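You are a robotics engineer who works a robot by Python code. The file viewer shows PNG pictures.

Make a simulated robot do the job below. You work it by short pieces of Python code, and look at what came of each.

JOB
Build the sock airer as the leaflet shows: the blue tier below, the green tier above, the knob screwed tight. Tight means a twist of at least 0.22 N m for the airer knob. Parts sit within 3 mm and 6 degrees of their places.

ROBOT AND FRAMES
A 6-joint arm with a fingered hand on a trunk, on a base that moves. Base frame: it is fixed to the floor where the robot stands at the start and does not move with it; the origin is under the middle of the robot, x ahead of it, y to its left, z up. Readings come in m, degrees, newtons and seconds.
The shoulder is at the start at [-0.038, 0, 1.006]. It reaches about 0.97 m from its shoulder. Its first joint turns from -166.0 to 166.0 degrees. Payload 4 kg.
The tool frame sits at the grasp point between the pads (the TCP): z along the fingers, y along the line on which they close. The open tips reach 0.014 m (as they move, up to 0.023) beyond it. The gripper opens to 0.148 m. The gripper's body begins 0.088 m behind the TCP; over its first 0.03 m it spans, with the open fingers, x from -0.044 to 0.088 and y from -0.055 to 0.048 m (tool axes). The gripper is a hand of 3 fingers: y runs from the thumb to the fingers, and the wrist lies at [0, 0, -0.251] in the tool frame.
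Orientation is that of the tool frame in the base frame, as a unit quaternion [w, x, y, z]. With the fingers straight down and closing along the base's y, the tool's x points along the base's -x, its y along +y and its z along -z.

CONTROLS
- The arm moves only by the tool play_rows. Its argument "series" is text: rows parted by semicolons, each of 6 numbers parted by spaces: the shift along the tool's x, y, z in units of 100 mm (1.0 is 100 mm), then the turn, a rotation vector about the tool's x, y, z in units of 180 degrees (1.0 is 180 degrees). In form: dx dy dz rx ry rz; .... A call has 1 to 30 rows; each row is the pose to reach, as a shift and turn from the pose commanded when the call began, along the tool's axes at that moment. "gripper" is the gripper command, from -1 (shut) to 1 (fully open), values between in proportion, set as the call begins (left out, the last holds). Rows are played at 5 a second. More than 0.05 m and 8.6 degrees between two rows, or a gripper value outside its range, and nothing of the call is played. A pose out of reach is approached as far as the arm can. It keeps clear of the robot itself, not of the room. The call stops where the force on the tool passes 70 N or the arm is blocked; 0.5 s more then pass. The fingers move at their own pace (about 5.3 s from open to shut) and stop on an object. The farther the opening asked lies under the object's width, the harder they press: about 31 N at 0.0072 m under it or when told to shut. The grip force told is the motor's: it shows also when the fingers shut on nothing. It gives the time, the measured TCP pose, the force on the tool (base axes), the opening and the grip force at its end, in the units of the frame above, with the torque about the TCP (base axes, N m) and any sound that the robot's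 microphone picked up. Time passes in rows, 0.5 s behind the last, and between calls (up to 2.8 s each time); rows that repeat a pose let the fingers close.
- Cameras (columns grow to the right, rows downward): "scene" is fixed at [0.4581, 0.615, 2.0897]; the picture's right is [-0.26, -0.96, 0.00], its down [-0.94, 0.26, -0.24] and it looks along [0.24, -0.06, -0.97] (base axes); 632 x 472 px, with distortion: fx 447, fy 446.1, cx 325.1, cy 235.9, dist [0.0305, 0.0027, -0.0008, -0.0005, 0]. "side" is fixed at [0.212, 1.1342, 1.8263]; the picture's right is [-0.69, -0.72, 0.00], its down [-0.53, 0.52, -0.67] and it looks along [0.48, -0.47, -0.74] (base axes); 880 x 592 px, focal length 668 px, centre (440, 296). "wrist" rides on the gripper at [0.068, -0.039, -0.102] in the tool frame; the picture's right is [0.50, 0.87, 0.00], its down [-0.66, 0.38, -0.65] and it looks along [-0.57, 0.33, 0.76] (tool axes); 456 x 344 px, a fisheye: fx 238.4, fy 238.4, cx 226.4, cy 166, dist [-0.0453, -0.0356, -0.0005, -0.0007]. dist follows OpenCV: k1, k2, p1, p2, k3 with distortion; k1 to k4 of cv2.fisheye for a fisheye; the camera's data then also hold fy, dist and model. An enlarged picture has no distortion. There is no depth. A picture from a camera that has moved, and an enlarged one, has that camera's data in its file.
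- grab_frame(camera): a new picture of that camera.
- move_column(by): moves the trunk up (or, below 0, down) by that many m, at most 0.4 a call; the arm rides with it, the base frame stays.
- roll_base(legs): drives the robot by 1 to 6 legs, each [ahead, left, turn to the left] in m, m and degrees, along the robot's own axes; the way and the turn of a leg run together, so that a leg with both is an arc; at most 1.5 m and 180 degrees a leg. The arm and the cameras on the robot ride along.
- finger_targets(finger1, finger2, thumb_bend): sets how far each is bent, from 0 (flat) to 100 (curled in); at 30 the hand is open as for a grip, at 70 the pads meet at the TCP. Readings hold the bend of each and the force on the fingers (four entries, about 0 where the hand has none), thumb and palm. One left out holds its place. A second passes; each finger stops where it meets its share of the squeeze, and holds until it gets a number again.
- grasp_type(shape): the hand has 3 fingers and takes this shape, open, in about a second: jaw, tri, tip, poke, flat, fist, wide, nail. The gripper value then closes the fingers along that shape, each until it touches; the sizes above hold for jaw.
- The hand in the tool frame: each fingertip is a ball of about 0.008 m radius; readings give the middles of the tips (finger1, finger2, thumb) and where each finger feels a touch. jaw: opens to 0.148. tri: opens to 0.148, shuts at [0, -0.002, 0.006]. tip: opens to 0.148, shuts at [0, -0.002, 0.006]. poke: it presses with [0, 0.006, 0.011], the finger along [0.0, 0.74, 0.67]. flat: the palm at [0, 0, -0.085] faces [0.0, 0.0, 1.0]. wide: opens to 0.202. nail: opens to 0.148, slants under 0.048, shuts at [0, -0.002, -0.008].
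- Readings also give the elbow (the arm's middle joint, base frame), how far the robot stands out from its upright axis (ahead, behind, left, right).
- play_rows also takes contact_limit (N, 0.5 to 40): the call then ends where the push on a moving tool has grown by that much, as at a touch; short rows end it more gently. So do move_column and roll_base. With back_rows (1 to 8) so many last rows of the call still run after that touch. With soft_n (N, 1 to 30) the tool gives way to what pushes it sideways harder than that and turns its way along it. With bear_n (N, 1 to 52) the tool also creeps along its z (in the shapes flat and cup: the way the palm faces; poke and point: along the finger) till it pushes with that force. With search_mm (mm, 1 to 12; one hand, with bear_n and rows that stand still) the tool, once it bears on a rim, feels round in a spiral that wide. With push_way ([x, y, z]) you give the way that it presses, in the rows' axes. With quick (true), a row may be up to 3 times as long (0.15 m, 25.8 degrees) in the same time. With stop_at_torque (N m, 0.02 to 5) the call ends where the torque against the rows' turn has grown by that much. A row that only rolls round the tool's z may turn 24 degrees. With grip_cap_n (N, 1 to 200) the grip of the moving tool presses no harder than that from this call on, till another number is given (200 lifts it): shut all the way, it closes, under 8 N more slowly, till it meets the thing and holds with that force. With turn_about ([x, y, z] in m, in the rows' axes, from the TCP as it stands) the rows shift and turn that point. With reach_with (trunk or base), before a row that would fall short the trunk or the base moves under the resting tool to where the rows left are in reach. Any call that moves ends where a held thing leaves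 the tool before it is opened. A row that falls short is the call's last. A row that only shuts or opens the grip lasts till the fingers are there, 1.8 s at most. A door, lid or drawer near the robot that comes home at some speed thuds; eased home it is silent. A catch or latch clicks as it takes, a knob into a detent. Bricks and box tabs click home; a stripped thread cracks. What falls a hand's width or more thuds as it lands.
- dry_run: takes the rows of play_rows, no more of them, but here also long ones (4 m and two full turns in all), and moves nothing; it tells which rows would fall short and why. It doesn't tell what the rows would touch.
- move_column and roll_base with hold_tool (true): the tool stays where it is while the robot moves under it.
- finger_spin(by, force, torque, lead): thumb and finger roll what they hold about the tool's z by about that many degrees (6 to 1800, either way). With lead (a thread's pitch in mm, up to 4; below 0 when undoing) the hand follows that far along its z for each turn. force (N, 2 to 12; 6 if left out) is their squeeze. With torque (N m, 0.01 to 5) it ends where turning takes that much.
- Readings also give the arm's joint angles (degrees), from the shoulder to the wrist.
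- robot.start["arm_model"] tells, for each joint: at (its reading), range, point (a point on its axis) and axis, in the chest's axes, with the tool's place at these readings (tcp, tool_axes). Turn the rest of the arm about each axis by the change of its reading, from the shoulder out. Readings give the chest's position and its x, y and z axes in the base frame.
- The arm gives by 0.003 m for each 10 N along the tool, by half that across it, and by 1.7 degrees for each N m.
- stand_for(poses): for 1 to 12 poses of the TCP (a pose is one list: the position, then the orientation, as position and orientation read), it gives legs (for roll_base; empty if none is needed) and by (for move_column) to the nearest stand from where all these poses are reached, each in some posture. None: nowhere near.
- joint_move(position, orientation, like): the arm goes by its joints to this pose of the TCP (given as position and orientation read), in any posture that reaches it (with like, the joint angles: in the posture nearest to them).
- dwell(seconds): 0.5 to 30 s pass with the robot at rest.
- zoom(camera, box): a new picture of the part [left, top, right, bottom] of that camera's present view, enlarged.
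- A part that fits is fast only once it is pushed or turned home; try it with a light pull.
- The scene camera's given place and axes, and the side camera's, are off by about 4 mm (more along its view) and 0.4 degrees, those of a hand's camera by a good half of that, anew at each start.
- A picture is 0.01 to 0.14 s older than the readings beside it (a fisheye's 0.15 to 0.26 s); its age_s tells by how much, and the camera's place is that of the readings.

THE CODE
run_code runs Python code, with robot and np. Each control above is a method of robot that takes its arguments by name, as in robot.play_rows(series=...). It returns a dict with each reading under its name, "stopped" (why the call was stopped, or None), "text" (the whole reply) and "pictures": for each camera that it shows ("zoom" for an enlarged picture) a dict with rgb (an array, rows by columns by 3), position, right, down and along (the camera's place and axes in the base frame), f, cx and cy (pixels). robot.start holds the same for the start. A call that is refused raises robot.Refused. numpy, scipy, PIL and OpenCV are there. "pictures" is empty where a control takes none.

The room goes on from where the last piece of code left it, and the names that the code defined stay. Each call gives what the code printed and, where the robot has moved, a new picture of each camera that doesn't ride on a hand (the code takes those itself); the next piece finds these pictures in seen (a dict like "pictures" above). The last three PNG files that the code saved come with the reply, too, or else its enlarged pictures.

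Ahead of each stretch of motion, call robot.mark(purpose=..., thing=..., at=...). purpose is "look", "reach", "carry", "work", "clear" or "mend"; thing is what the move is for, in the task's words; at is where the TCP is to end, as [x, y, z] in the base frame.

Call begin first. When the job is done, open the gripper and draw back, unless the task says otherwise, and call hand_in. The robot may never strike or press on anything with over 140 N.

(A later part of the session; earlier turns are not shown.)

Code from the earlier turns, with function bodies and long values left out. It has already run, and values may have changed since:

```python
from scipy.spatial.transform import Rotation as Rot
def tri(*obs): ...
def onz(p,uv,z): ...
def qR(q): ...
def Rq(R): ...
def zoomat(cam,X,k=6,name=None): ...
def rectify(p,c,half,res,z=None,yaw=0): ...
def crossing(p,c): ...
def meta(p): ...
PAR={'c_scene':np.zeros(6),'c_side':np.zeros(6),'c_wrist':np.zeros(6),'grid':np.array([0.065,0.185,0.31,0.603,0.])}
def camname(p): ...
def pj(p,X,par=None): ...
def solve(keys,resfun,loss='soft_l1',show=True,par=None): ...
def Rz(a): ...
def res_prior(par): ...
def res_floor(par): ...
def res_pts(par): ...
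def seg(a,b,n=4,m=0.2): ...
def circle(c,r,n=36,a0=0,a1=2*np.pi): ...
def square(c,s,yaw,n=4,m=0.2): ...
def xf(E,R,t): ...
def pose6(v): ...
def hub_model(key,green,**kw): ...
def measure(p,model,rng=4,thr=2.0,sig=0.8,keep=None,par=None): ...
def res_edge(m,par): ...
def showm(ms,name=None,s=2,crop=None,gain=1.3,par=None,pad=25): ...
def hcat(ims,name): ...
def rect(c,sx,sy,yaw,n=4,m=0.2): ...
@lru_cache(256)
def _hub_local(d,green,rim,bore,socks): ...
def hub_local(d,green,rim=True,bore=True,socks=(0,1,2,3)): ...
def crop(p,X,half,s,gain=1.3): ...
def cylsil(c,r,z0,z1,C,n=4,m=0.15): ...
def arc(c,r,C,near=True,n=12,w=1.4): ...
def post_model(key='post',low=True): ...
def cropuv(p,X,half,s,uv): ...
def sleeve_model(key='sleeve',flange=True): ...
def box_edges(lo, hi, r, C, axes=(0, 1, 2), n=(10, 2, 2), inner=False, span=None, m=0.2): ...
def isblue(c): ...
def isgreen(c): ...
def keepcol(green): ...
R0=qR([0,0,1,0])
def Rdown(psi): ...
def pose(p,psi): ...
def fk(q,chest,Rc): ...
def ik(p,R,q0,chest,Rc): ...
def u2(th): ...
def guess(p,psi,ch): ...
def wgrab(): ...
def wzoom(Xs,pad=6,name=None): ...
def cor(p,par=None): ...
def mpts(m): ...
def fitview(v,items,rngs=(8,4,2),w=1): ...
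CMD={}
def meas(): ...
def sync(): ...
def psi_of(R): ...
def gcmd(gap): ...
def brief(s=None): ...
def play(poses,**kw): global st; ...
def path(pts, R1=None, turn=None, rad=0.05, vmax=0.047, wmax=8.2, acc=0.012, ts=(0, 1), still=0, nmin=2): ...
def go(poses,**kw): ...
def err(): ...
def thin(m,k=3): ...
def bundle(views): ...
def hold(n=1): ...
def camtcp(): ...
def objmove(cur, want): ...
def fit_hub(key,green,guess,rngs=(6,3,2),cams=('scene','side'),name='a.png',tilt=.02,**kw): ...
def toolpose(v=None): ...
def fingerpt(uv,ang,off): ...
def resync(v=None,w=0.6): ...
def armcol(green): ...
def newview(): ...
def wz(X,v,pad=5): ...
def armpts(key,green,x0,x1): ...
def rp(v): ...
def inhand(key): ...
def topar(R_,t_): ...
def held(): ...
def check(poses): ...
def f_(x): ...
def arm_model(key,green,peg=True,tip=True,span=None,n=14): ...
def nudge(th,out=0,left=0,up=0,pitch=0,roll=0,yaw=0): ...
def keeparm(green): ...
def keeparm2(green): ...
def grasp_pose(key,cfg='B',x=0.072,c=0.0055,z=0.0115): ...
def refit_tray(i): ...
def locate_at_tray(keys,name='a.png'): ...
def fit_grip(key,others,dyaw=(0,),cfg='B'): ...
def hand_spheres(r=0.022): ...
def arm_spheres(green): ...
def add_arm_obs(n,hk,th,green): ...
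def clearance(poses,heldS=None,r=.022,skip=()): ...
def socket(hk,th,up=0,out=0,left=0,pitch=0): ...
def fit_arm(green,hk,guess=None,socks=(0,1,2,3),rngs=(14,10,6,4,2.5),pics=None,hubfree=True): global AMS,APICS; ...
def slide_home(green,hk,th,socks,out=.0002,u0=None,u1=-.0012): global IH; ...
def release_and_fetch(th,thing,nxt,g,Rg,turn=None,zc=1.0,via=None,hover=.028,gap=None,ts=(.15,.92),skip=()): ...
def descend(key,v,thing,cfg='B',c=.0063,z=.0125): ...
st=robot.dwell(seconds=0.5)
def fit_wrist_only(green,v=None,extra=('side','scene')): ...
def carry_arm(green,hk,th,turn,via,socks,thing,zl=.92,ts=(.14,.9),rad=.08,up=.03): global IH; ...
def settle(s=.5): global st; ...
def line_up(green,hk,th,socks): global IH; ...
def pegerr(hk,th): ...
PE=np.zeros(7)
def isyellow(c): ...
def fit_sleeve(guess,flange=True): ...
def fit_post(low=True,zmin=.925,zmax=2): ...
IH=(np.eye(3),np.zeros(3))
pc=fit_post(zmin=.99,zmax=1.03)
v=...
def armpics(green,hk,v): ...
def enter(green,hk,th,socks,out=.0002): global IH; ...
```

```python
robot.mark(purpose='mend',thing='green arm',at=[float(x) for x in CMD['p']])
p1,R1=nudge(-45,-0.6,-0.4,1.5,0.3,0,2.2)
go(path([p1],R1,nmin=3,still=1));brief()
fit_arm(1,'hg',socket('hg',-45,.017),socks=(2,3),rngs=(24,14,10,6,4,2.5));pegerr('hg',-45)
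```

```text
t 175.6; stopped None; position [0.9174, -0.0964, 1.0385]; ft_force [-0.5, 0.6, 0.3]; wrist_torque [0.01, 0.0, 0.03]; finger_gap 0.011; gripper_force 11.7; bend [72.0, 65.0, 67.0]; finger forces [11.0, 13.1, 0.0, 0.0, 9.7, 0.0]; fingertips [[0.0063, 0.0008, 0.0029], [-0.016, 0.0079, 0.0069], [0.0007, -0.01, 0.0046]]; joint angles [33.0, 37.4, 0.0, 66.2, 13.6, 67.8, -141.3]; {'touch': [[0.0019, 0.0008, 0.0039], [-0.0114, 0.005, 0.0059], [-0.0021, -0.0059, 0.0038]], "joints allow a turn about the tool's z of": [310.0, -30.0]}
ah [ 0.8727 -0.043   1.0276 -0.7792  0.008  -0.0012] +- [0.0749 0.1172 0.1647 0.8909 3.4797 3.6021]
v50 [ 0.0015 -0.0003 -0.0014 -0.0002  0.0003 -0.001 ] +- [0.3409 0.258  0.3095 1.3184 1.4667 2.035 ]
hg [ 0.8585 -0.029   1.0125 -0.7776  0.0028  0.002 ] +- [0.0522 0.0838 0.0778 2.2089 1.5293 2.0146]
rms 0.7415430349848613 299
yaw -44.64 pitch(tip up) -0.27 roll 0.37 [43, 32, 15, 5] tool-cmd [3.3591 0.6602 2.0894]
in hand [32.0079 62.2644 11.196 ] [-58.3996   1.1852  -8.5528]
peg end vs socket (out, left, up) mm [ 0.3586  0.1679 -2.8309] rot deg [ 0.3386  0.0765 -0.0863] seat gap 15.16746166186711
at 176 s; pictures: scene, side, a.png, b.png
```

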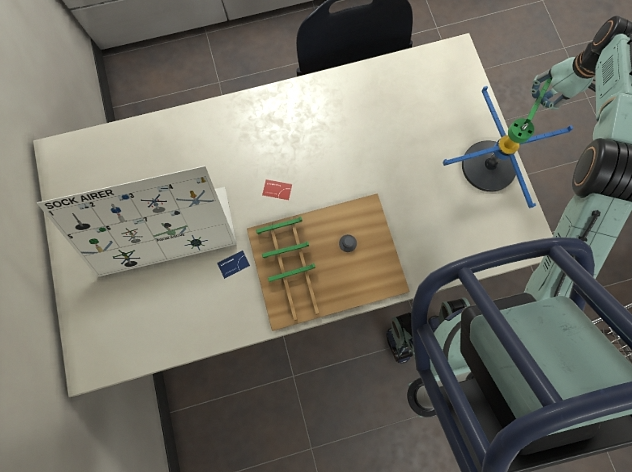

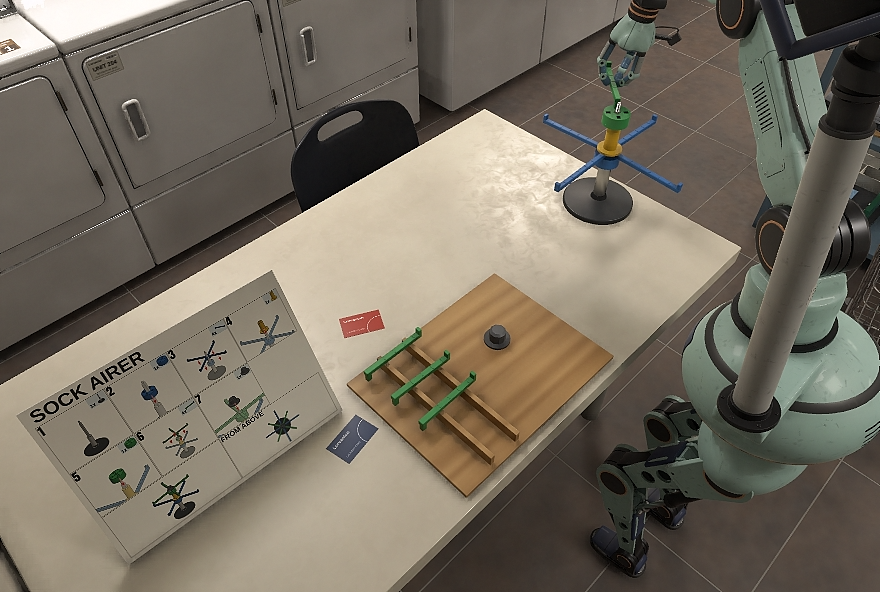

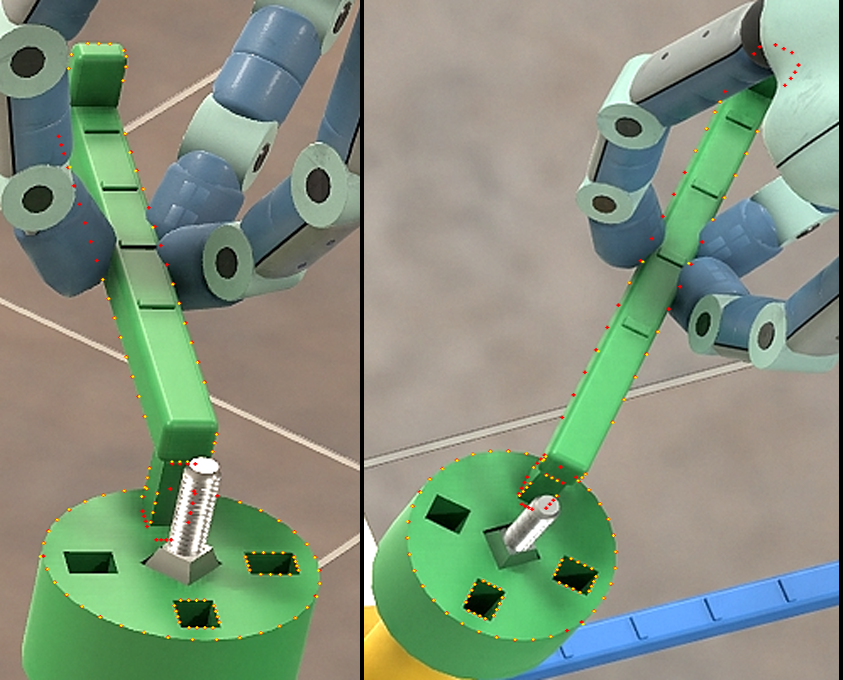

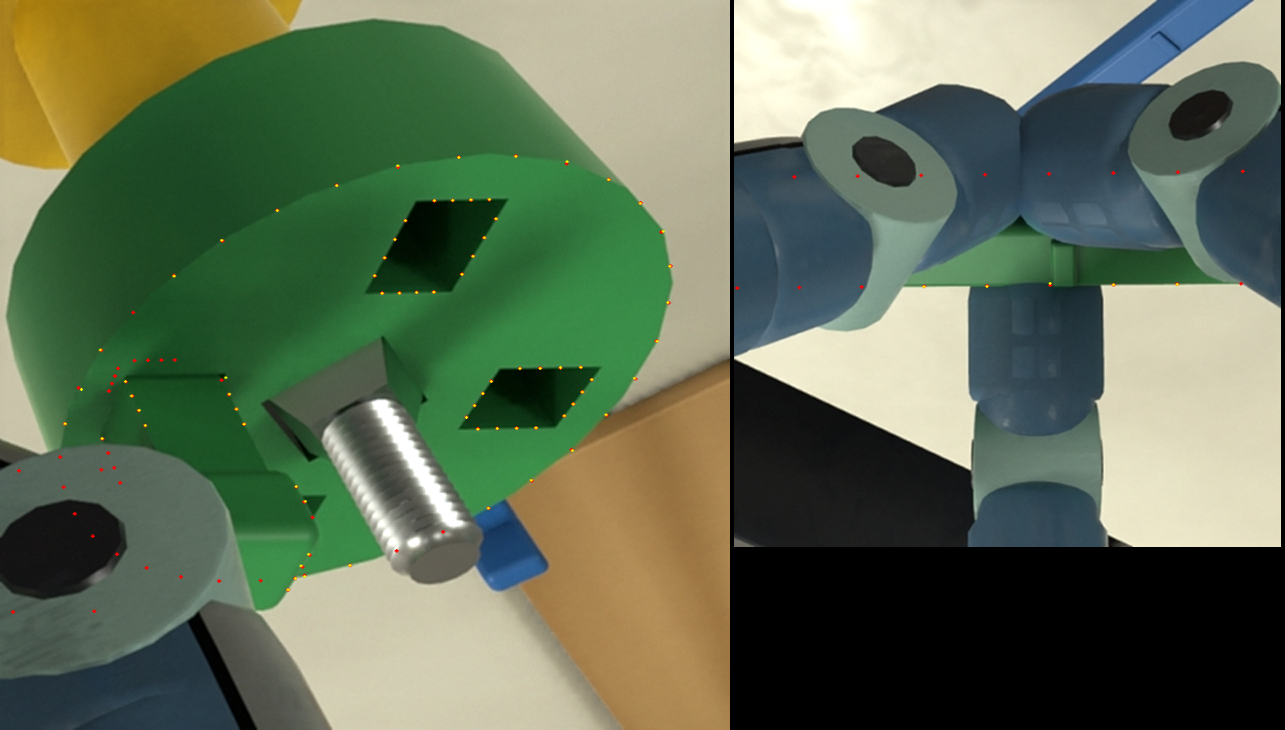

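```python
robot.mark(purpose='carry',thing='green arm',at=[float(x) for x in CMD['p']-[0,0,.014]])
slide_home(1,'hg',-45,(2,3),out=.0003)
if abs(PE[6])<1 and np.abs(PE[3:6]).max()<2.5:
    g,Rg=grasp_pose('a3')
    release_and_fetch(-45,'green arm','green arm',g,Rg,zc=1.12,via=[[.8,.18,1.09]])
    add_arm_obs('g315','hg',-45,1)
    v=locate_at_tray(['a3','a5','a7'],'c.png')
```

```text
t 177.3; stopped None; position [0.9163, -0.0977, 1.0221]; ft_force [-0.1, -0.8, 0.0]; wrist_torque [-0.01, 0.0, -0.02]; finger_gap 0.0111; gripper_force 11.7; bend [72.0, 65.0, 67.0]; finger forces [11.2, 13.3, 0.1, 0.2, 9.9, 0.0]; fingertips [[0.0063, 0.0008, 0.0029], [-0.016, 0.0079, 0.0069], [0.0007, -0.01, 0.0046]]; joint angles [32.7, 38.1, 0.0, 67.6, 13.3, 65.5, -141.4]; {'touch': [[0.0028, 0.0012, 0.0039], [-0.0104, 0.0047, 0.0062], [-0.0024, -0.0063, 0.0043]], "joints allow a turn about the tool's z of": [310.0, -30.0]}
ah [ 0.8689 -0.0409  1.009  -0.7772 -0.0933  0.0328] +- [ 0.6136  0.4655  0.7445  1.8357 13.0669  7.9704]
v51 [ 0.002   0.0005  0.0008  0.0005 -0.0001  0.    ] +- [0.3539 0.3441 0.436  1.6093 1.4226 2.3577]
hg [ 0.8585 -0.029   1.0124 -0.7777  0.0008  0.0018] +- [0.0529 0.0868 0.0823 2.3116 1.6553 2.0972]
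rms 0.8418592911499951 256
yaw -44.42 pitch(tip up) 2.40 roll -5.13 [24, 26, 0, 3] tool-cmd [3.1775 0.9272 3.1828]
in hand [35.428  64.6352 14.1266] [-57.878   -1.3032 -13.5423]
peg end vs socket (out, left, up) mm [ -2.9662  -2.7543 -21.3157] rot deg [-5.0839 -2.5151  0.0213] seat gap -3.3959535632188675
at 177 s; pictures: scene, side, a.png, b.png
```

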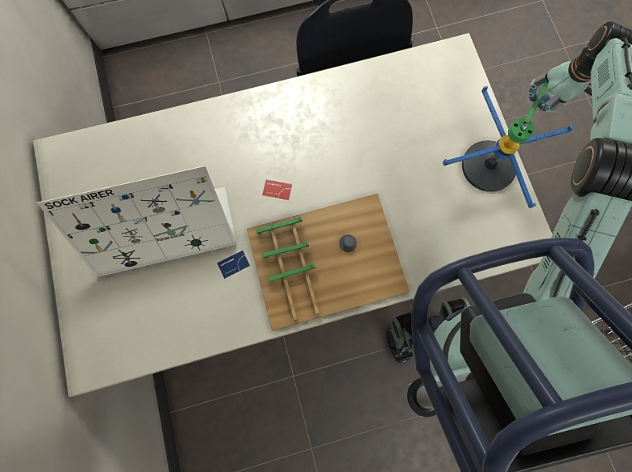

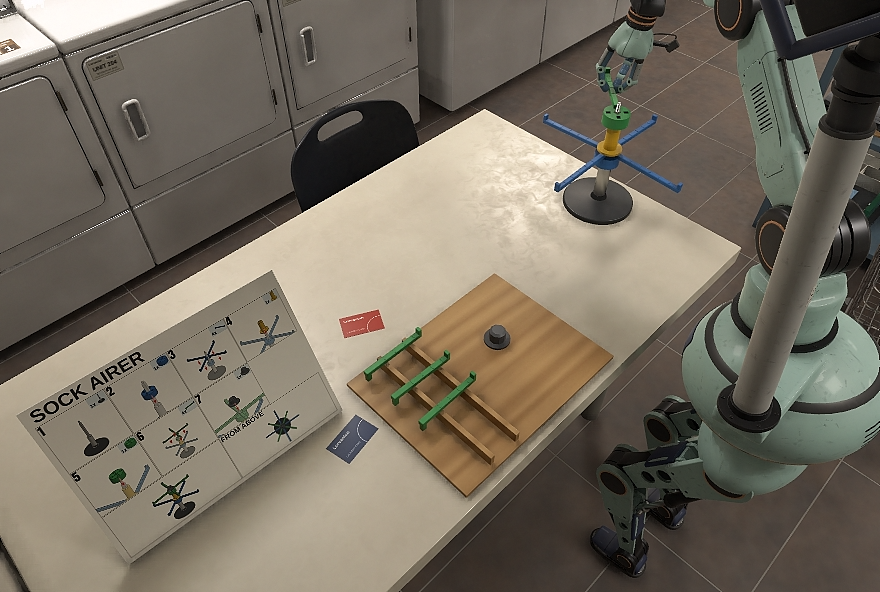

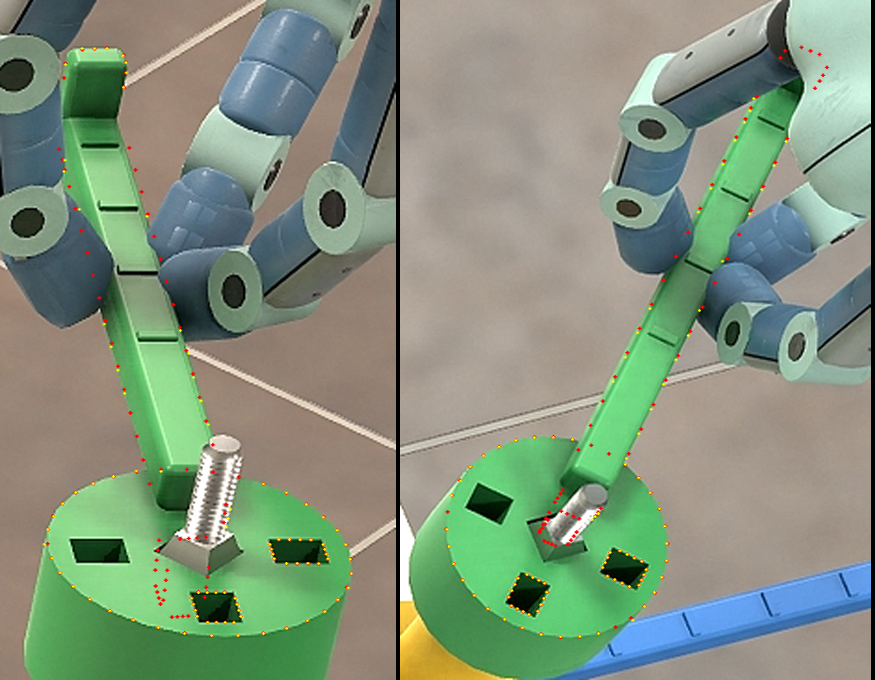

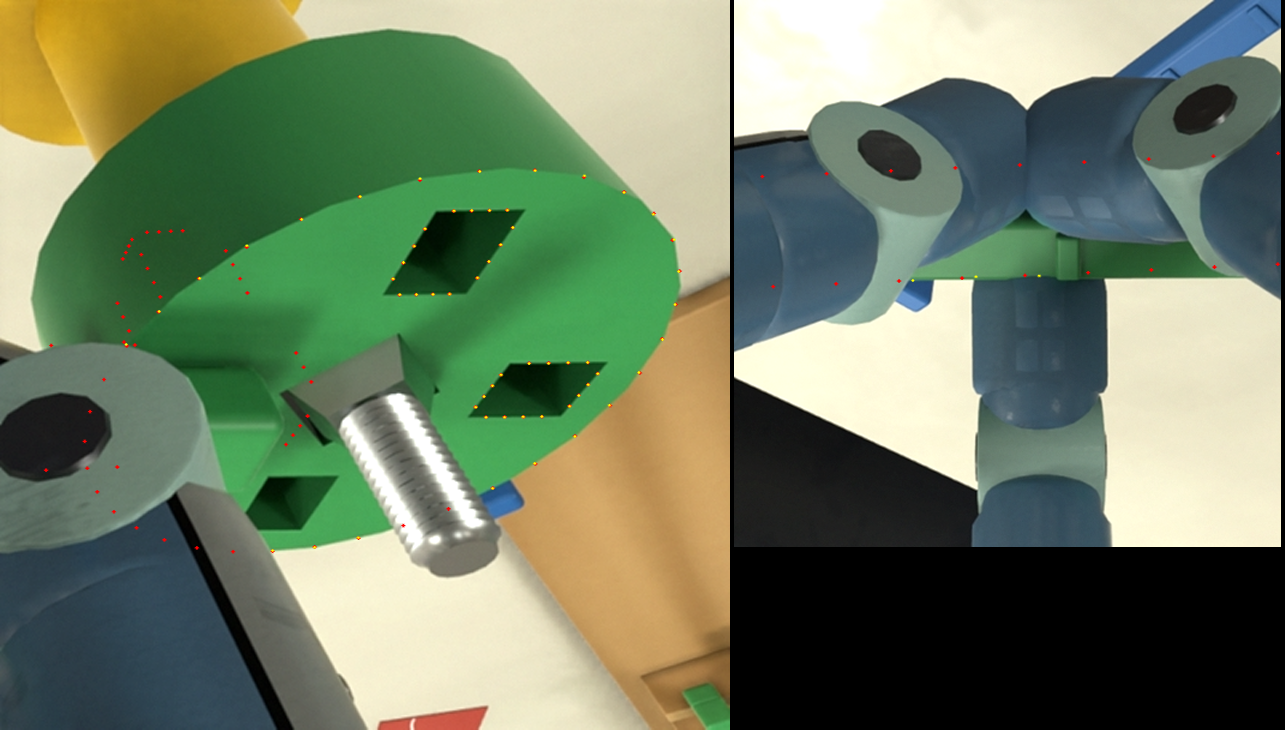

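```python
fit_arm(1,'hg',socket('hg',-45,.0003),socks=(1,2,3),rngs=(5,4,2.5),pics=APICS);pegerr('hg',-45)
def slide_home(green,hk,th,socks,out=.0003,u1=-.0012):
    global IH
    IH=inhand('ah');u0=PAR['ah'][2]-socket(hk,th)[2]
    us=np.r_[u0-.001,np.linspace(u0-.003,u1,max(2,int(np.ceil((u0-.003-u1)/.003))+1))]
    rows=[objmove(held(),socket(hk,th,u,out)) for u in us]
    go(rows+rows[-1:],contact_limit=3);brief()
    fit_arm(green,hk,socket(hk,th,.0003),socks=socks,rngs=(6,4,2.5));pegerr(hk,th)
if abs(PE[6])<1 and np.abs(PE[3:6]).max()<2.5:
    g,Rg=grasp_pose('a3')
    release_and_fetch(-45,'green arm','green arm',g,Rg,zc=1.12,via=[[.8,.18,1.09]])
    add_arm_obs('g315','hg',-45,1)
    v=locate_at_tray(['a3','a5','a7'],'c.png')
```

```text
ah [ 0.8727 -0.0428  1.0124 -0.7851 -0.0087  0.0155] +- [0.0939 0.1253 0.1207 1.5959 8.6354 8.6145]
v51 [ 0.0016  0.0005  0.0004  0.0022  0.0002 -0.0028] +- [0.3957 0.2919 0.4912 2.5725 1.4187 2.5849]
hg [ 0.8585 -0.0291  1.0124 -0.7786  0.0011  0.0014] +- [0.0465 0.0749 0.0713 2.108  1.6808 1.687 ]
rms 0.7587689493334085 317
yaw -44.99 pitch(tip up) -0.28 roll -0.98 [30, 26, 7, 5] tool-cmd [2.9834 0.8752 2.881 ]
in hand [31.6896 62.037  10.8938] [-58.653    1.2082  -9.455 ]
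peg end vs socket (out, left, up) mm [  0.1744  -0.0803 -18.0383] rot deg [-0.9688  0.1795 -0.3725] seat gap -0.041371795350464424
rows 27 min [ -54.    3.    0.   61.  -10.   37. -141.] max [ 33.  46.   0. 118.  13.  74.  -0.] err 0.0
clearance {'post': (40, 1), 'hubg': (38, 1)} of 27
t 178.6; stopped None; position [0.9164, -0.0977, 1.0221]; ft_force [-0.8, 0.3, -0.5]; wrist_torque [-0.02, 0.03, -0.01]; finger_gap 0.0305; gripper_force 0.0; bend [62.0, 61.0, 62.0]; finger forces [0.1, 0.0, 0.1, 0.0, 0.0, 0.1]; fingertips [[0.0198, 0.0114, 0.0053], [-0.0216, 0.0122, 0.0059], [0.0007, -0.023, 0.0065]]; joint angles [32.7, 38.0, 0.0, 67.7, 13.3, 65.5, -141.4]; {'mean force': [-0.13, 0.07, -0.06], "joints allow a turn about the tool's z of": [310.0, -30.0]}
t 184.1; stopped None; position [0.6804, 0.65, 0.8299]; ft_force [0.2, -0.7, -0.2]; wrist_torque [-0.01, 0.0, 0.0]; finger_gap 0.0315; gripper_force 0.0; bend [62.0, 62.0, 61.0]; finger forces [0.1, 0.0, 0.0, 0.0, 0.0, 0.0]; fingertips [[0.0198, 0.0114, 0.0053], [-0.0216, 0.0122, 0.0059], [0.0002, -0.0245, 0.0059]]; joint angles [-53.5, 45.7, 0.0, 93.0, -10.2, 37.4, -0.3]; {'mean force': [-0.39, -0.3, -0.09], "joints allow a turn about the tool's z of": [170.0, -170.0]}
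v52 [-0.0002  0.0001  0.      0.0003  0.004  -0.0009] +- [0.1255 0.3017 0.2699 1.0532 1.1184 0.8635]
rms 0.6801438424065674 94
cmd [0.6801 0.6502 0.8324] fit [0.6791 0.6496 0.8318] cam [0.6798 0.6495 0.8321] rot [-0.0617  0.2265  0.1827]
at 184 s; pictures: scene, side, a.png, b.png, c.png
```

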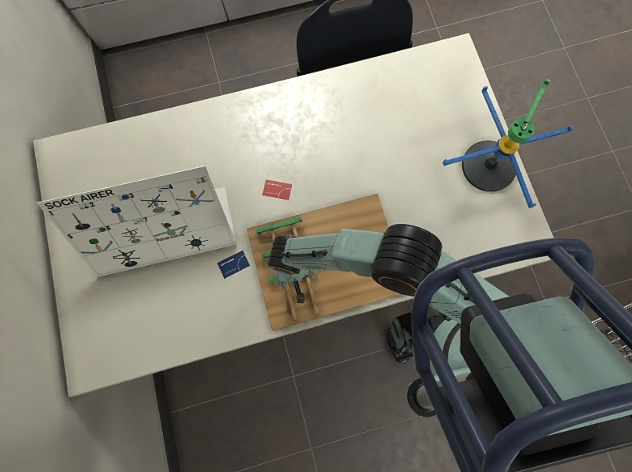

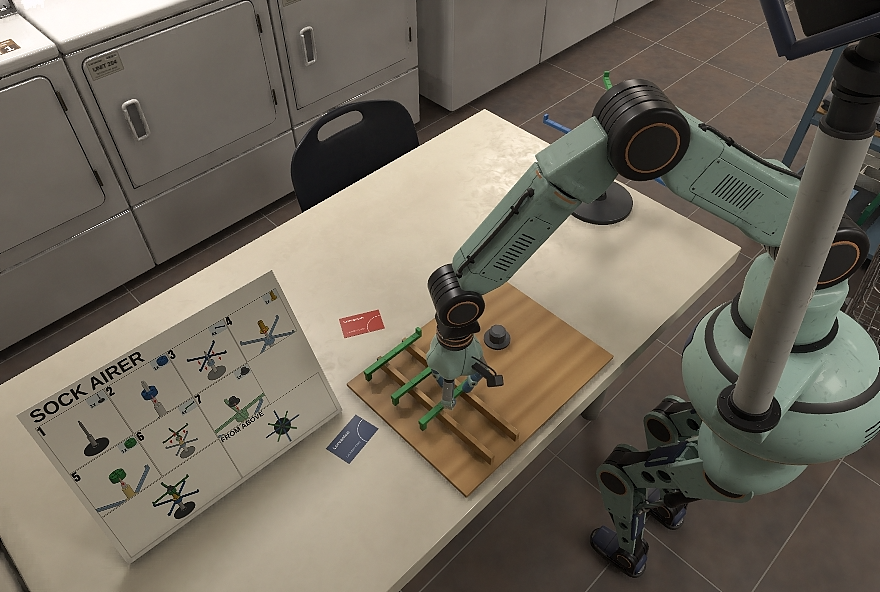

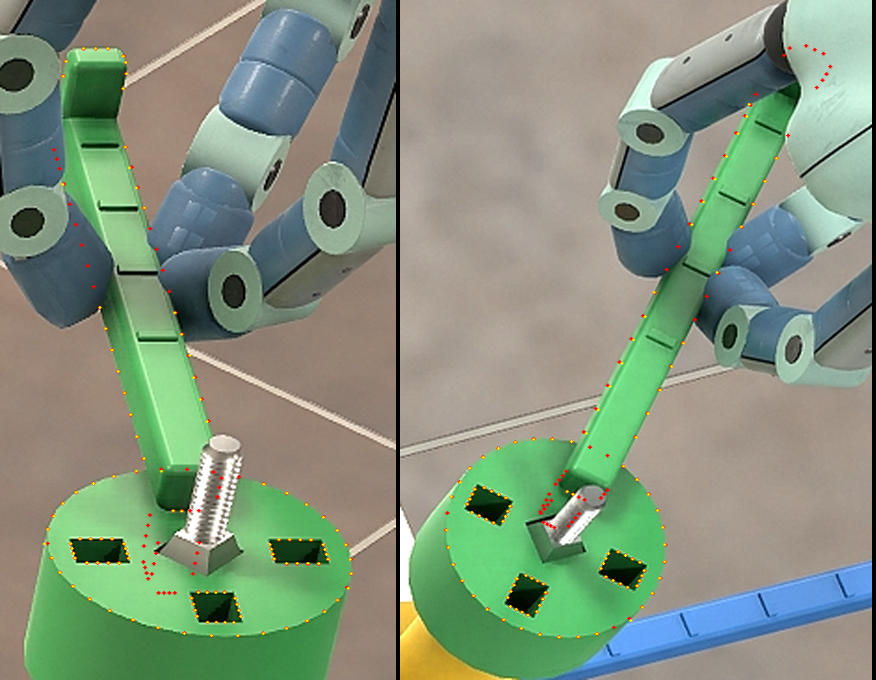

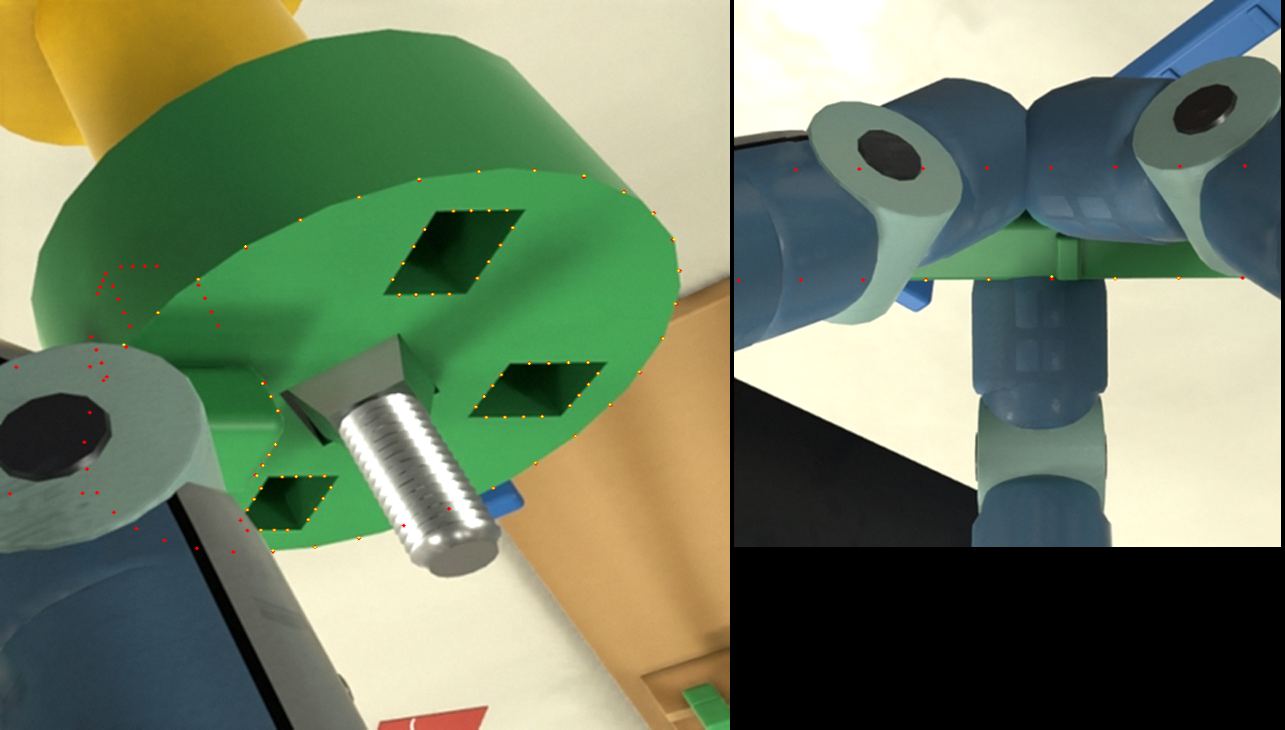

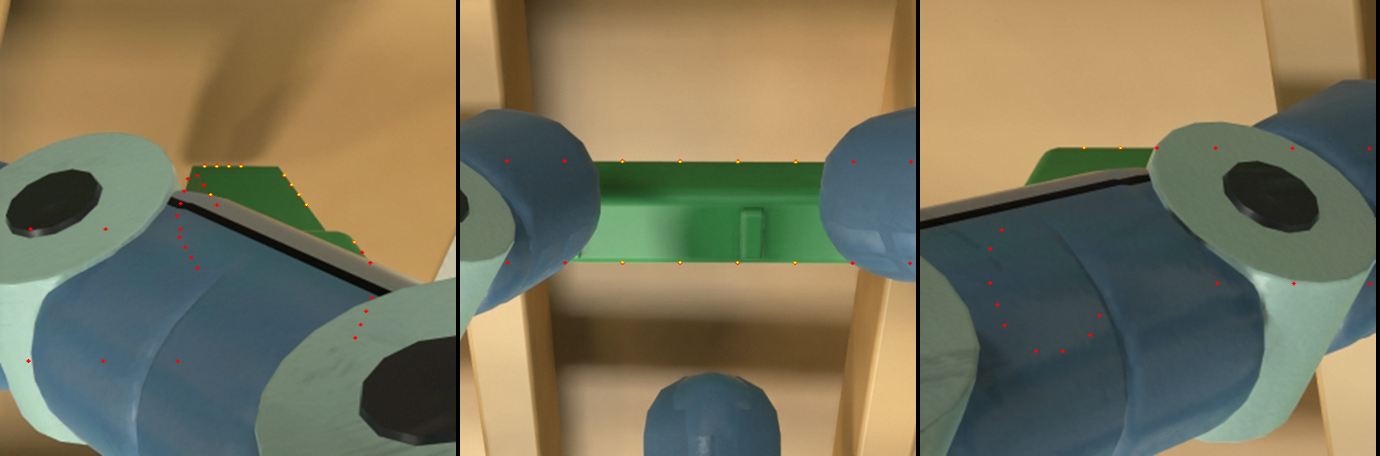

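```python
def antic(v,roll=0,w=1.):
    tp,tR=toolpose(v);Ra,ta=pose6(PAR['ah']);y=Rot.from_matrix(R0@tR.T@Ra).as_euler('ZYX',degrees=True)[0]
    d=((-58.3 if y<0 else 121.9)-y)*w;gp=ta+Ra@[(tp-ta)@Ra[:,0],0,.005]
    D=Rot.from_rotvec(-tR[:,2]*np.radians(d)).as_matrix()@Rot.from_rotvec(Ra[:,0]*np.radians(roll*(1 if y>0 else -1))).as_matrix()
    PAR['ah']=topar(D@Ra,gp+D@(ta-gp));print('anticipated yaw change',round(d,2))
CMD['R']=Rot.from_rotvec(np.radians([0,.1,.1])).as_matrix()@CMD['R']
if descend('a3',v,'green arm','B',c=.0058,z=.0122):
    go(hold(1),gripper=-1,grip_cap_n=12);brief()
    v=fit_grip('a3',['a5','a7'],(0,3,6),'B')
```

```text
t 185.7; stopped None; position [0.6818, 0.6505, 0.8042]; ft_force [0.1, -0.6, -0.2]; wrist_torque [0.02, 0.0, -0.01]; finger_gap 0.0251; gripper_force 0.1; bend [63.0, 63.0, 63.0]; finger forces [0.1, 0.0, 0.0, 0.1, 0.0, 0.0]; fingertips [[0.0176, 0.011, 0.0058], [-0.0179, 0.01, 0.0067], [0.0004, -0.0217, 0.0063]]; joint angles [-53.3, 48.9, 0.0, 92.1, -10.8, 35.2, 0.1]; {"joints allow a turn about the tool's z of": [170.0, -170.0]}
[0.6801 0.6494 0.8052] [0.6798 0.6502 0.8051]
t 187.2; stopped None; position [0.6817, 0.6504, 0.8043]; ft_force [-0.4, -0.3, -0.3]; wrist_torque [0.02, 0.01, 0.02]; finger_gap 0.0128; gripper_force 11.8; bend [71.0, 65.0, 67.0]; finger forces [8.6, 13.3, 0.1, 0.1, 7.7, 0.1]; fingertips [[0.0079, 0.0009, 0.0033], [-0.0138, 0.0104, 0.0063], [0.0004, -0.0104, 0.0045]]; joint angles [-53.3, 48.8, 0.0, 92.1, -10.8, 35.1, 0.1]; {'mean force': [0.17, -0.11, 0.11], 'touch': [[0.0045, 0.0026, 0.0042], [-0.0098, 0.0072, 0.006], [-0.0028, -0.0065, 0.0043]], "joints allow a turn about the tool's z of": [170.0, -170.0]}
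v53 [-0.0006  0.0008  0.0001  0.0012  0.0012  0.0008] +- [0.264  0.6252 0.4068 1.4129 1.7068 2.1197]
rms 0.6655093594955588 53
cmd [0.6798 0.6502 0.8051] fit [0.6793 0.6503 0.8053] cam [0.6801 0.6494 0.8053] rot [-0.0823  0.0704  0.233 ]
61 [ 0.673   0.7224  0.7938 -1.4161 -0.0261  0.1444] yaw -81.12 pitch(tip up) 0.20 roll -8.40
at 187 s; pictures: scene, side, c.png, a.png, b.png
```

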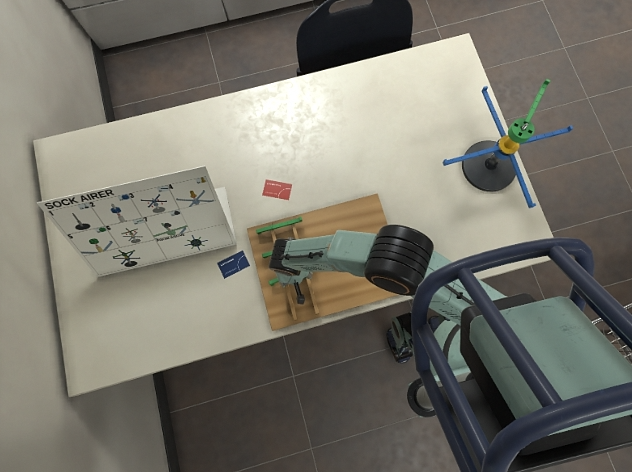

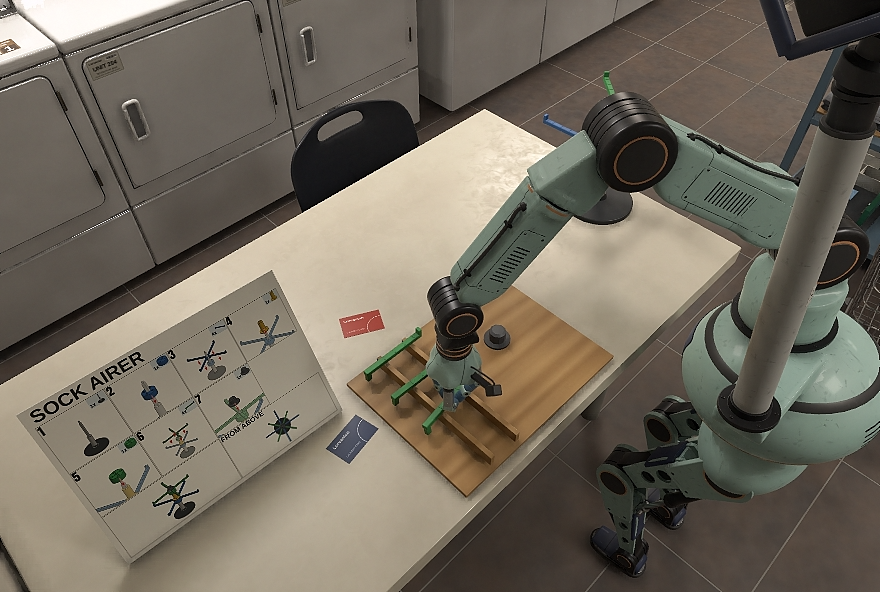

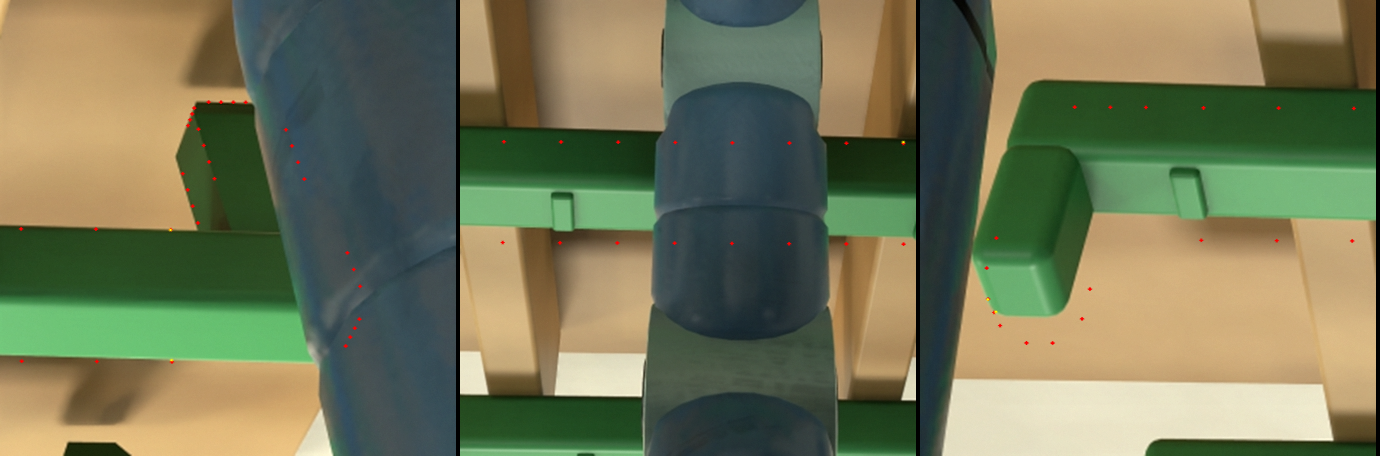

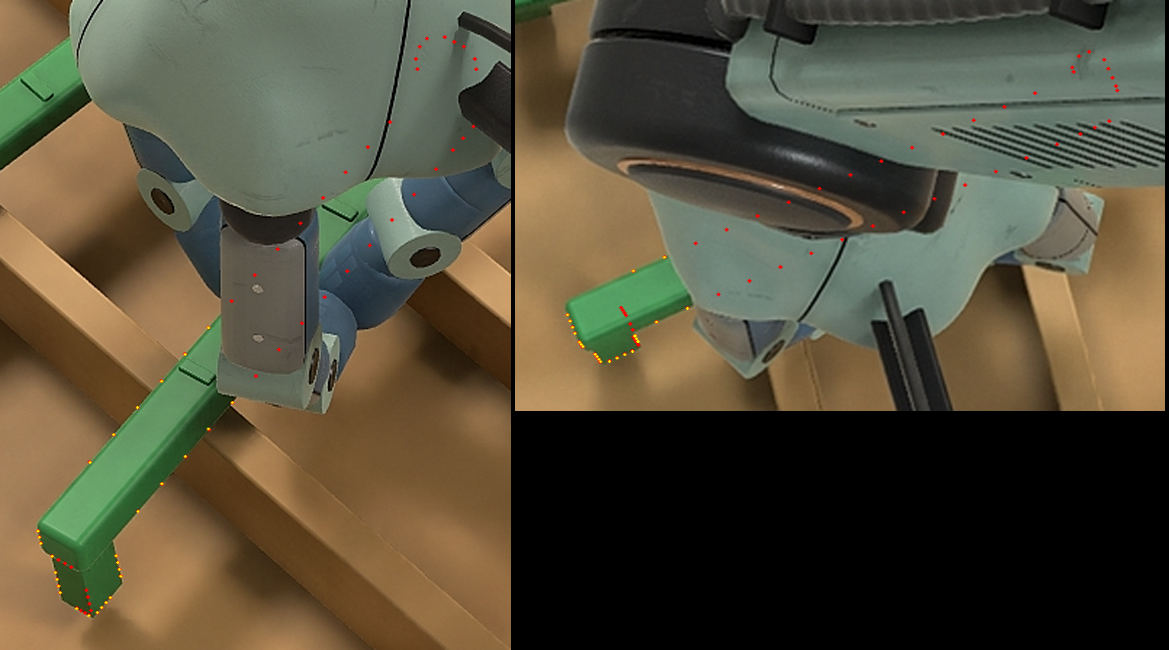

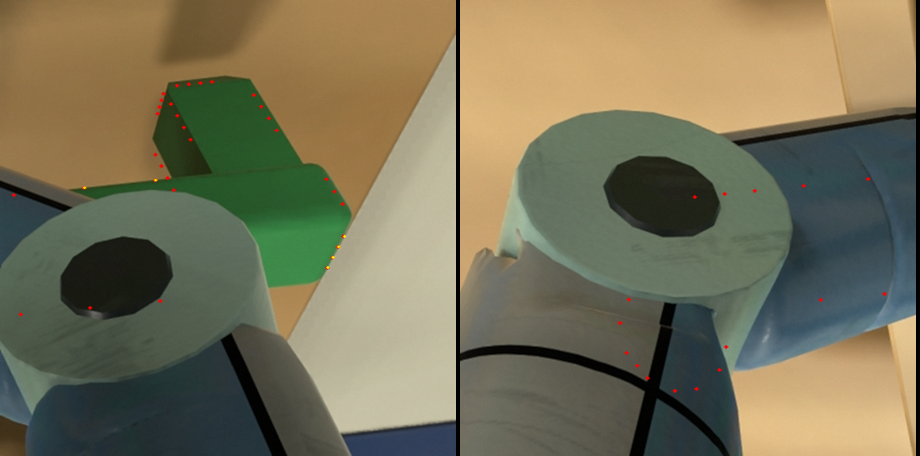

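```python
CMD['p']=toolpose(v)[0];antic(v,roll=1.5)
PAR['hg'][4:]=[.018,.018]
carry_arm(1,'hg',-135,-47,[[.73,.2,1.11],[.76,-.09,1.105]],(1,2,3),'green arm',zl=.94,rad=.06)
```

```text
anticipated yaw change -5.34
rows 26 min [-54.  -7.   0.  92. -10.  36. -53.] max [ 38.  48.   0. 122.   5.  55.   1.] err 0.0
clearance {'post': (8, 24), 'hubg': (13, 24), 'g315': (17, 24)} of 26
t 193.5; stopped None; position [0.7872, -0.0939, 1.0521]; ft_force [0.1, 0.1, 0.4]; wrist_torque [-0.06, 0.01, 0.04]; finger_gap 0.0116; gripper_force 11.8; bend [72.0, 65.0, 67.0]; finger forces [8.6, 13.6, 0.1, 0.1, 9.8, 0.1]; fingertips [[0.0059, 0.0015, 0.0032], [-0.0146, 0.0084, 0.0075], [0.0007, -0.0094, 0.0044]]; joint angles [36.0, 16.2, 0.0, 100.5, 4.5, 48.7, -51.8]; {'mean force': [-0.07, -0.08, -0.06], 'touch': [[0.0026, 0.0014, 0.004], [-0.0112, 0.006, 0.0057], [-0.0029, -0.0061, 0.0042]]}
ah [ 0.842  -0.0471  1.042  -2.3554  0.0207  0.0313] +- [0.0843 0.1048 0.1036 3.2611 4.8066 5.338 ]
v54 [-0.0002  0.0006  0.0005  0.0002  0.0007 -0.0003] +- [0.255  0.337  0.2802 1.3501 1.447  1.841 ]
hg [ 0.8585 -0.0293  1.013  -0.7777  0.0288  0.0294] +- [0.0473 0.0743 0.0696 1.9487 1.5088 1.6753]
rms 0.5977393941032723 359
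yaw -134.95 pitch(tip up) 0.43 roll -2.11 [47, 37, 18, 5] tool-cmd [-1.3095  0.1466  0.2949]
in hand [32.6391 63.9565 12.4448] [-58.6122  -0.7114 -10.6473]
peg end vs socket (out, left, up) mm [ 4.9197 -0.3555 10.9938] rot deg [ 0.2473 -0.4081 -0.4088] seat gap 28.986890357580066
at 194 s; pictures: scene, side, a.png, b.png
```

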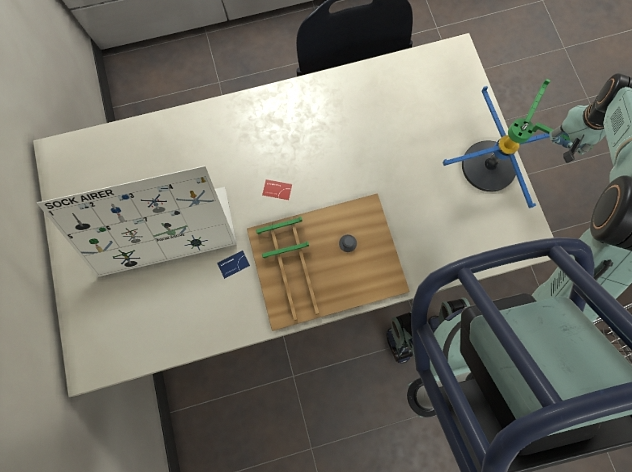

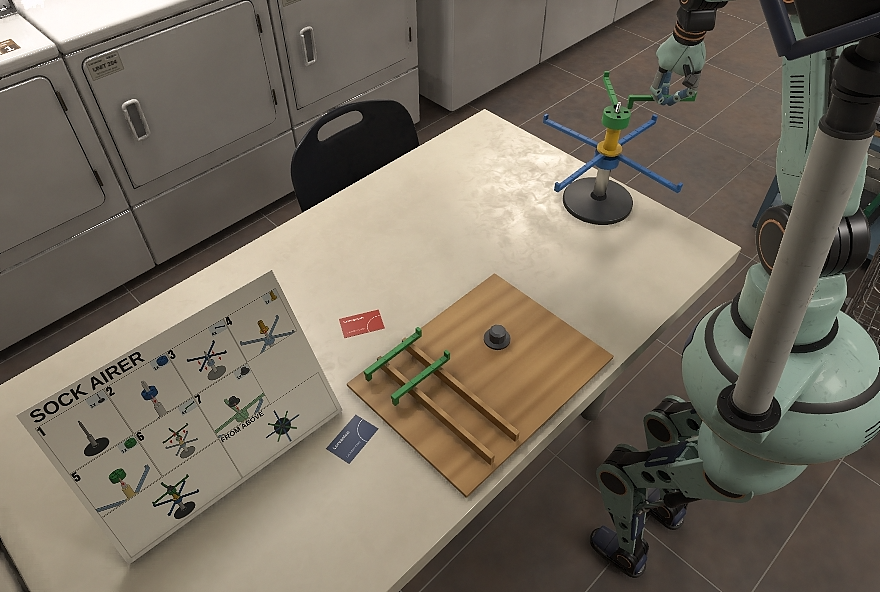

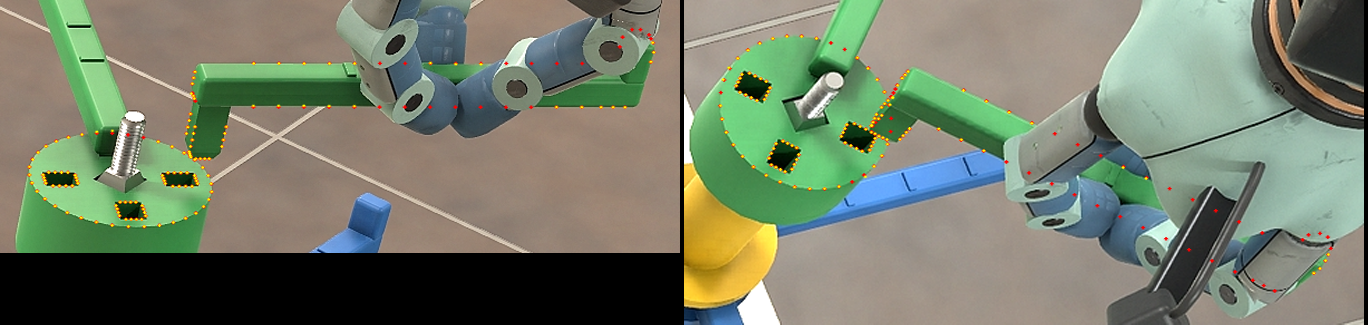

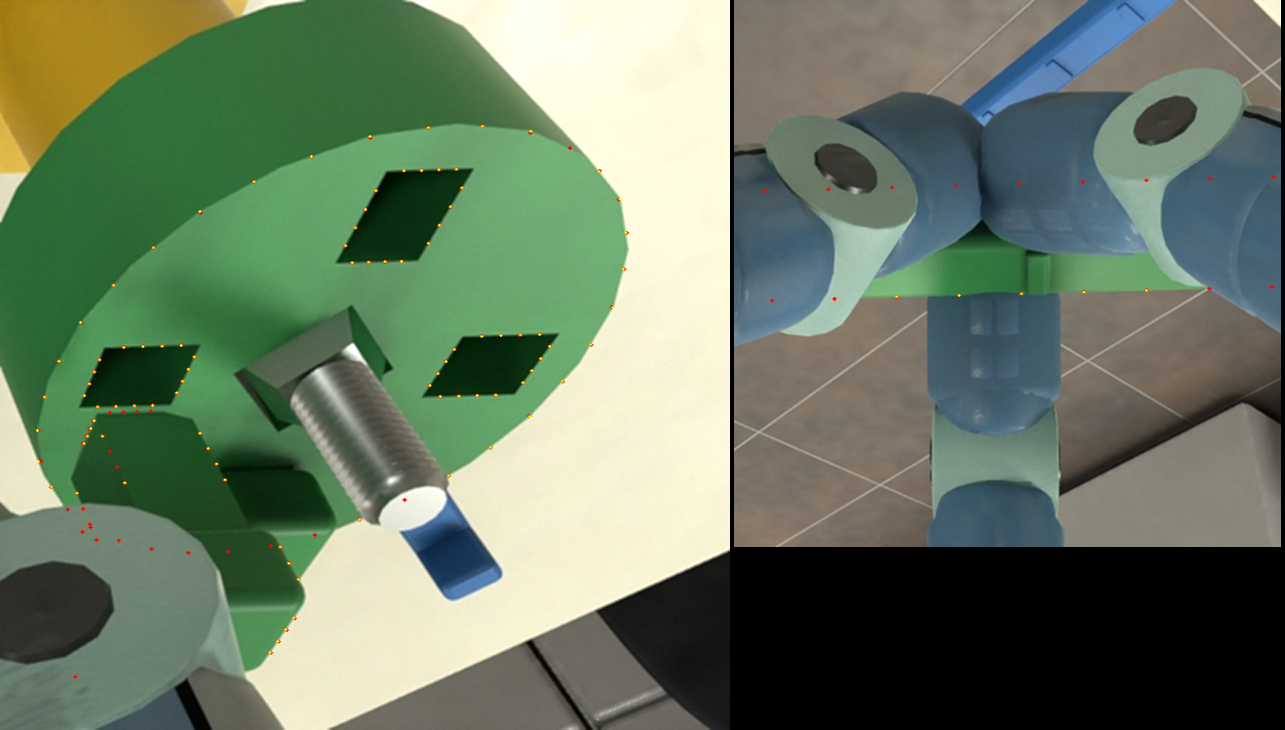

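```python
def insert(green,hk,th,socks):
    antic(APICS[2]['_v']);line_up(green,hk,th,socks)
    antic(APICS[2]['_v'],w=.7);pegerr(hk,th)
    if not(np.abs(PE[:2]).max()<2.5 and np.abs(PE[3:6]).max()<2.5 and PE[6]>20.3): return False
    enter(green,hk,th,socks)
    if not(np.abs(PE[:2]).max()<1.0 and np.abs(PE[3:6]).max()<1.8 and PE[6]<18.3): return False
    slide_home(green,hk,th,socks)
    return abs(PE[6])<1 and np.abs(PE[3:6]).max()<2.5 and not st['stopped']
print(insert(1,'hg',-135,(1,2)))
```

```text
anticipated yaw change 0.31
t 195.2; stopped None; position [0.7922, -0.0911, 1.046]; ft_force [-0.7, 0.0, -1.2]; wrist_torque [0.0, -0.01, -0.01]; finger_gap 0.0117; gripper_force 11.8; bend [72.0, 65.0, 67.0]; finger forces [8.8, 13.6, 0.0, 0.1, 9.8, 0.1]; fingertips [[0.0064, 0.001, 0.003], [-0.0146, 0.0084, 0.0075], [0.0007, -0.0094, 0.0044]]; joint angles [35.6, 17.1, 0.0, 100.3, 5.0, 48.3, -51.8]; {'mean force': [-0.32, -0.26, -0.11], 'touch': [[0.0019, 0.0015, 0.0041], [-0.0109, 0.0053, 0.0055], [-0.0026, -0.0056, 0.0035]]}
ah [ 0.8467 -0.0444  1.0359 -2.3492  0.0262  0.028 ] +- [0.094  0.1167 0.1175 3.7643 5.9678 6.3854]
v55 [ 0.0001  0.0002 -0.0003 -0.0004  0.0009  0.0002] +- [0.2803 0.3297 0.3123 1.4569 1.6889 1.9271]
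hg [ 0.8584 -0.0292  1.0131 -0.7795  0.031   0.0296] +- [0.0576 0.0838 0.0816 2.3257 2.1949 1.8082]
rms 0.7664241268925118 309
yaw -134.60 pitch(tip up) 0.06 roll -2.19 [46, 33, 23, 5] tool-cmd [-0.0738  0.0539  0.376 ]
in hand [32.8128 63.8599 12.6363] [-58.2311  -0.7319 -10.4422]
peg end vs socket (out, left, up) mm [-0.4562  1.5195  4.886 ] rot deg [ 0.2613 -0.1321  0.0608] seat gap 22.80374438735344
anticipated yaw change -0.05
peg end vs socket (out, left, up) mm [-0.4597  1.5785  4.8972] rot deg [ 0.2607 -0.1233  0.0134] seat gap 22.81240658677186
t 196.6; stopped None; position [0.7908, -0.0904, 1.0398]; ft_force [-0.7, -0.2, -1.2]; wrist_torque [-0.03, -0.02, 0.0]; finger_gap 0.0117; gripper_force 11.6; bend [72.0, 65.0, 67.0]; finger forces [8.6, 13.7, 0.0, 0.0, 9.9, 0.0]; fingertips [[0.0064, 0.001, 0.003], [-0.0146, 0.0084, 0.0075], [0.0007, -0.0094, 0.0044]]; joint angles [35.5, 17.3, 0.0, 101.3, 5.0, 47.1, -51.8]; {'touch': [[0.0015, 0.002, 0.004], [-0.0113, 0.0067, 0.0062], [-0.0032, -0.006, 0.0041]], "joints allow a turn about the tool's z of": [220.0, -120.0]}
ah [ 0.8449 -0.0428  1.0298 -2.3515  0.0302  0.0248] +- [0.0975 0.1139 0.1447 3.8205 6.949  8.3764]
v56 [-0.0008  0.0002  0.0004 -0.0004  0.0013  0.0079] +- [0.3572 0.4076 0.4434 1.447  2.4618 2.6471]
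hg [ 0.8583 -0.029   1.0129 -0.7827  0.0228  0.0223] +- [0.0617 0.0865 0.0889 2.6778 2.4211 2.1782]
rms 0.7578951720372394 281
yaw -134.74 pitch(tip up) -0.23 roll -2.23 [38, 29, 12, 5] tool-cmd [0.1254 0.4639 1.2397]
in hand [32.7246 64.0168 11.9237] [-58.8136  -0.5739 -10.4714]
peg end vs socket (out, left, up) mm [-0.3239 -0.4168 -1.1004] rot deg [-0.3994  0.2015  0.117 ] seat gap 16.899873721426985
t 198.9; stopped None; position [0.7906, -0.0889, 1.0225]; ft_force [0.4, -0.6, -0.1]; wrist_torque [0.01, -0.02, -0.02]; finger_gap 0.0118; gripper_force 12.1; bend [72.0, 65.0, 67.0]; finger forces [8.6, 13.7, 0.0, 0.0, 10.1, 0.1]; fingertips [[0.0064, 0.001, 0.003], [-0.0146, 0.0084, 0.0075], [0.0007, -0.0094, 0.0044]]; joint angles [35.4, 18.6, 0.0, 102.5, 5.2, 44.6, -51.9]; {'touch': [[0.0026, 0.0023, 0.0035], [-0.0111, 0.0064, 0.0061], [-0.0032, -0.0063, 0.0039]], "joints allow a turn about the tool's z of": [220.0, -120.0]}
ah [ 0.8445 -0.0427  1.0127 -2.3554  0.075   0.0657] +- [ 0.1407  0.1648  0.133   4.4072 15.3714 16.6657]
v57 [ 0.0002  0.0002  0.0009 -0.0001  0.0002  0.0016] +- [0.3778 0.3382 0.3916 1.3394 1.3941 2.0684]
hg [ 0.8584 -0.0292  1.0129 -0.7812  0.0286  0.0187] +- [0.0586 0.0816 0.0835 2.4353 2.1773 1.9194]
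rms 0.5887180518138232 249
yaw -134.97 pitch(tip up) -0.38 roll -5.70 [26, 17, 7, 5] tool-cmd [0.6472 0.7857 1.6643]
in hand [32.9705 63.6197 11.3979] [-58.7247  -0.3537 -13.8962]
peg end vs socket (out, left, up) mm [ -0.194   -1.5888 -18.0557] rot deg [-3.7828 -0.0095 -0.2082] seat gap -0.0800820967652438
False
at 199 s; pictures: scene, side, a.png, b.png
```

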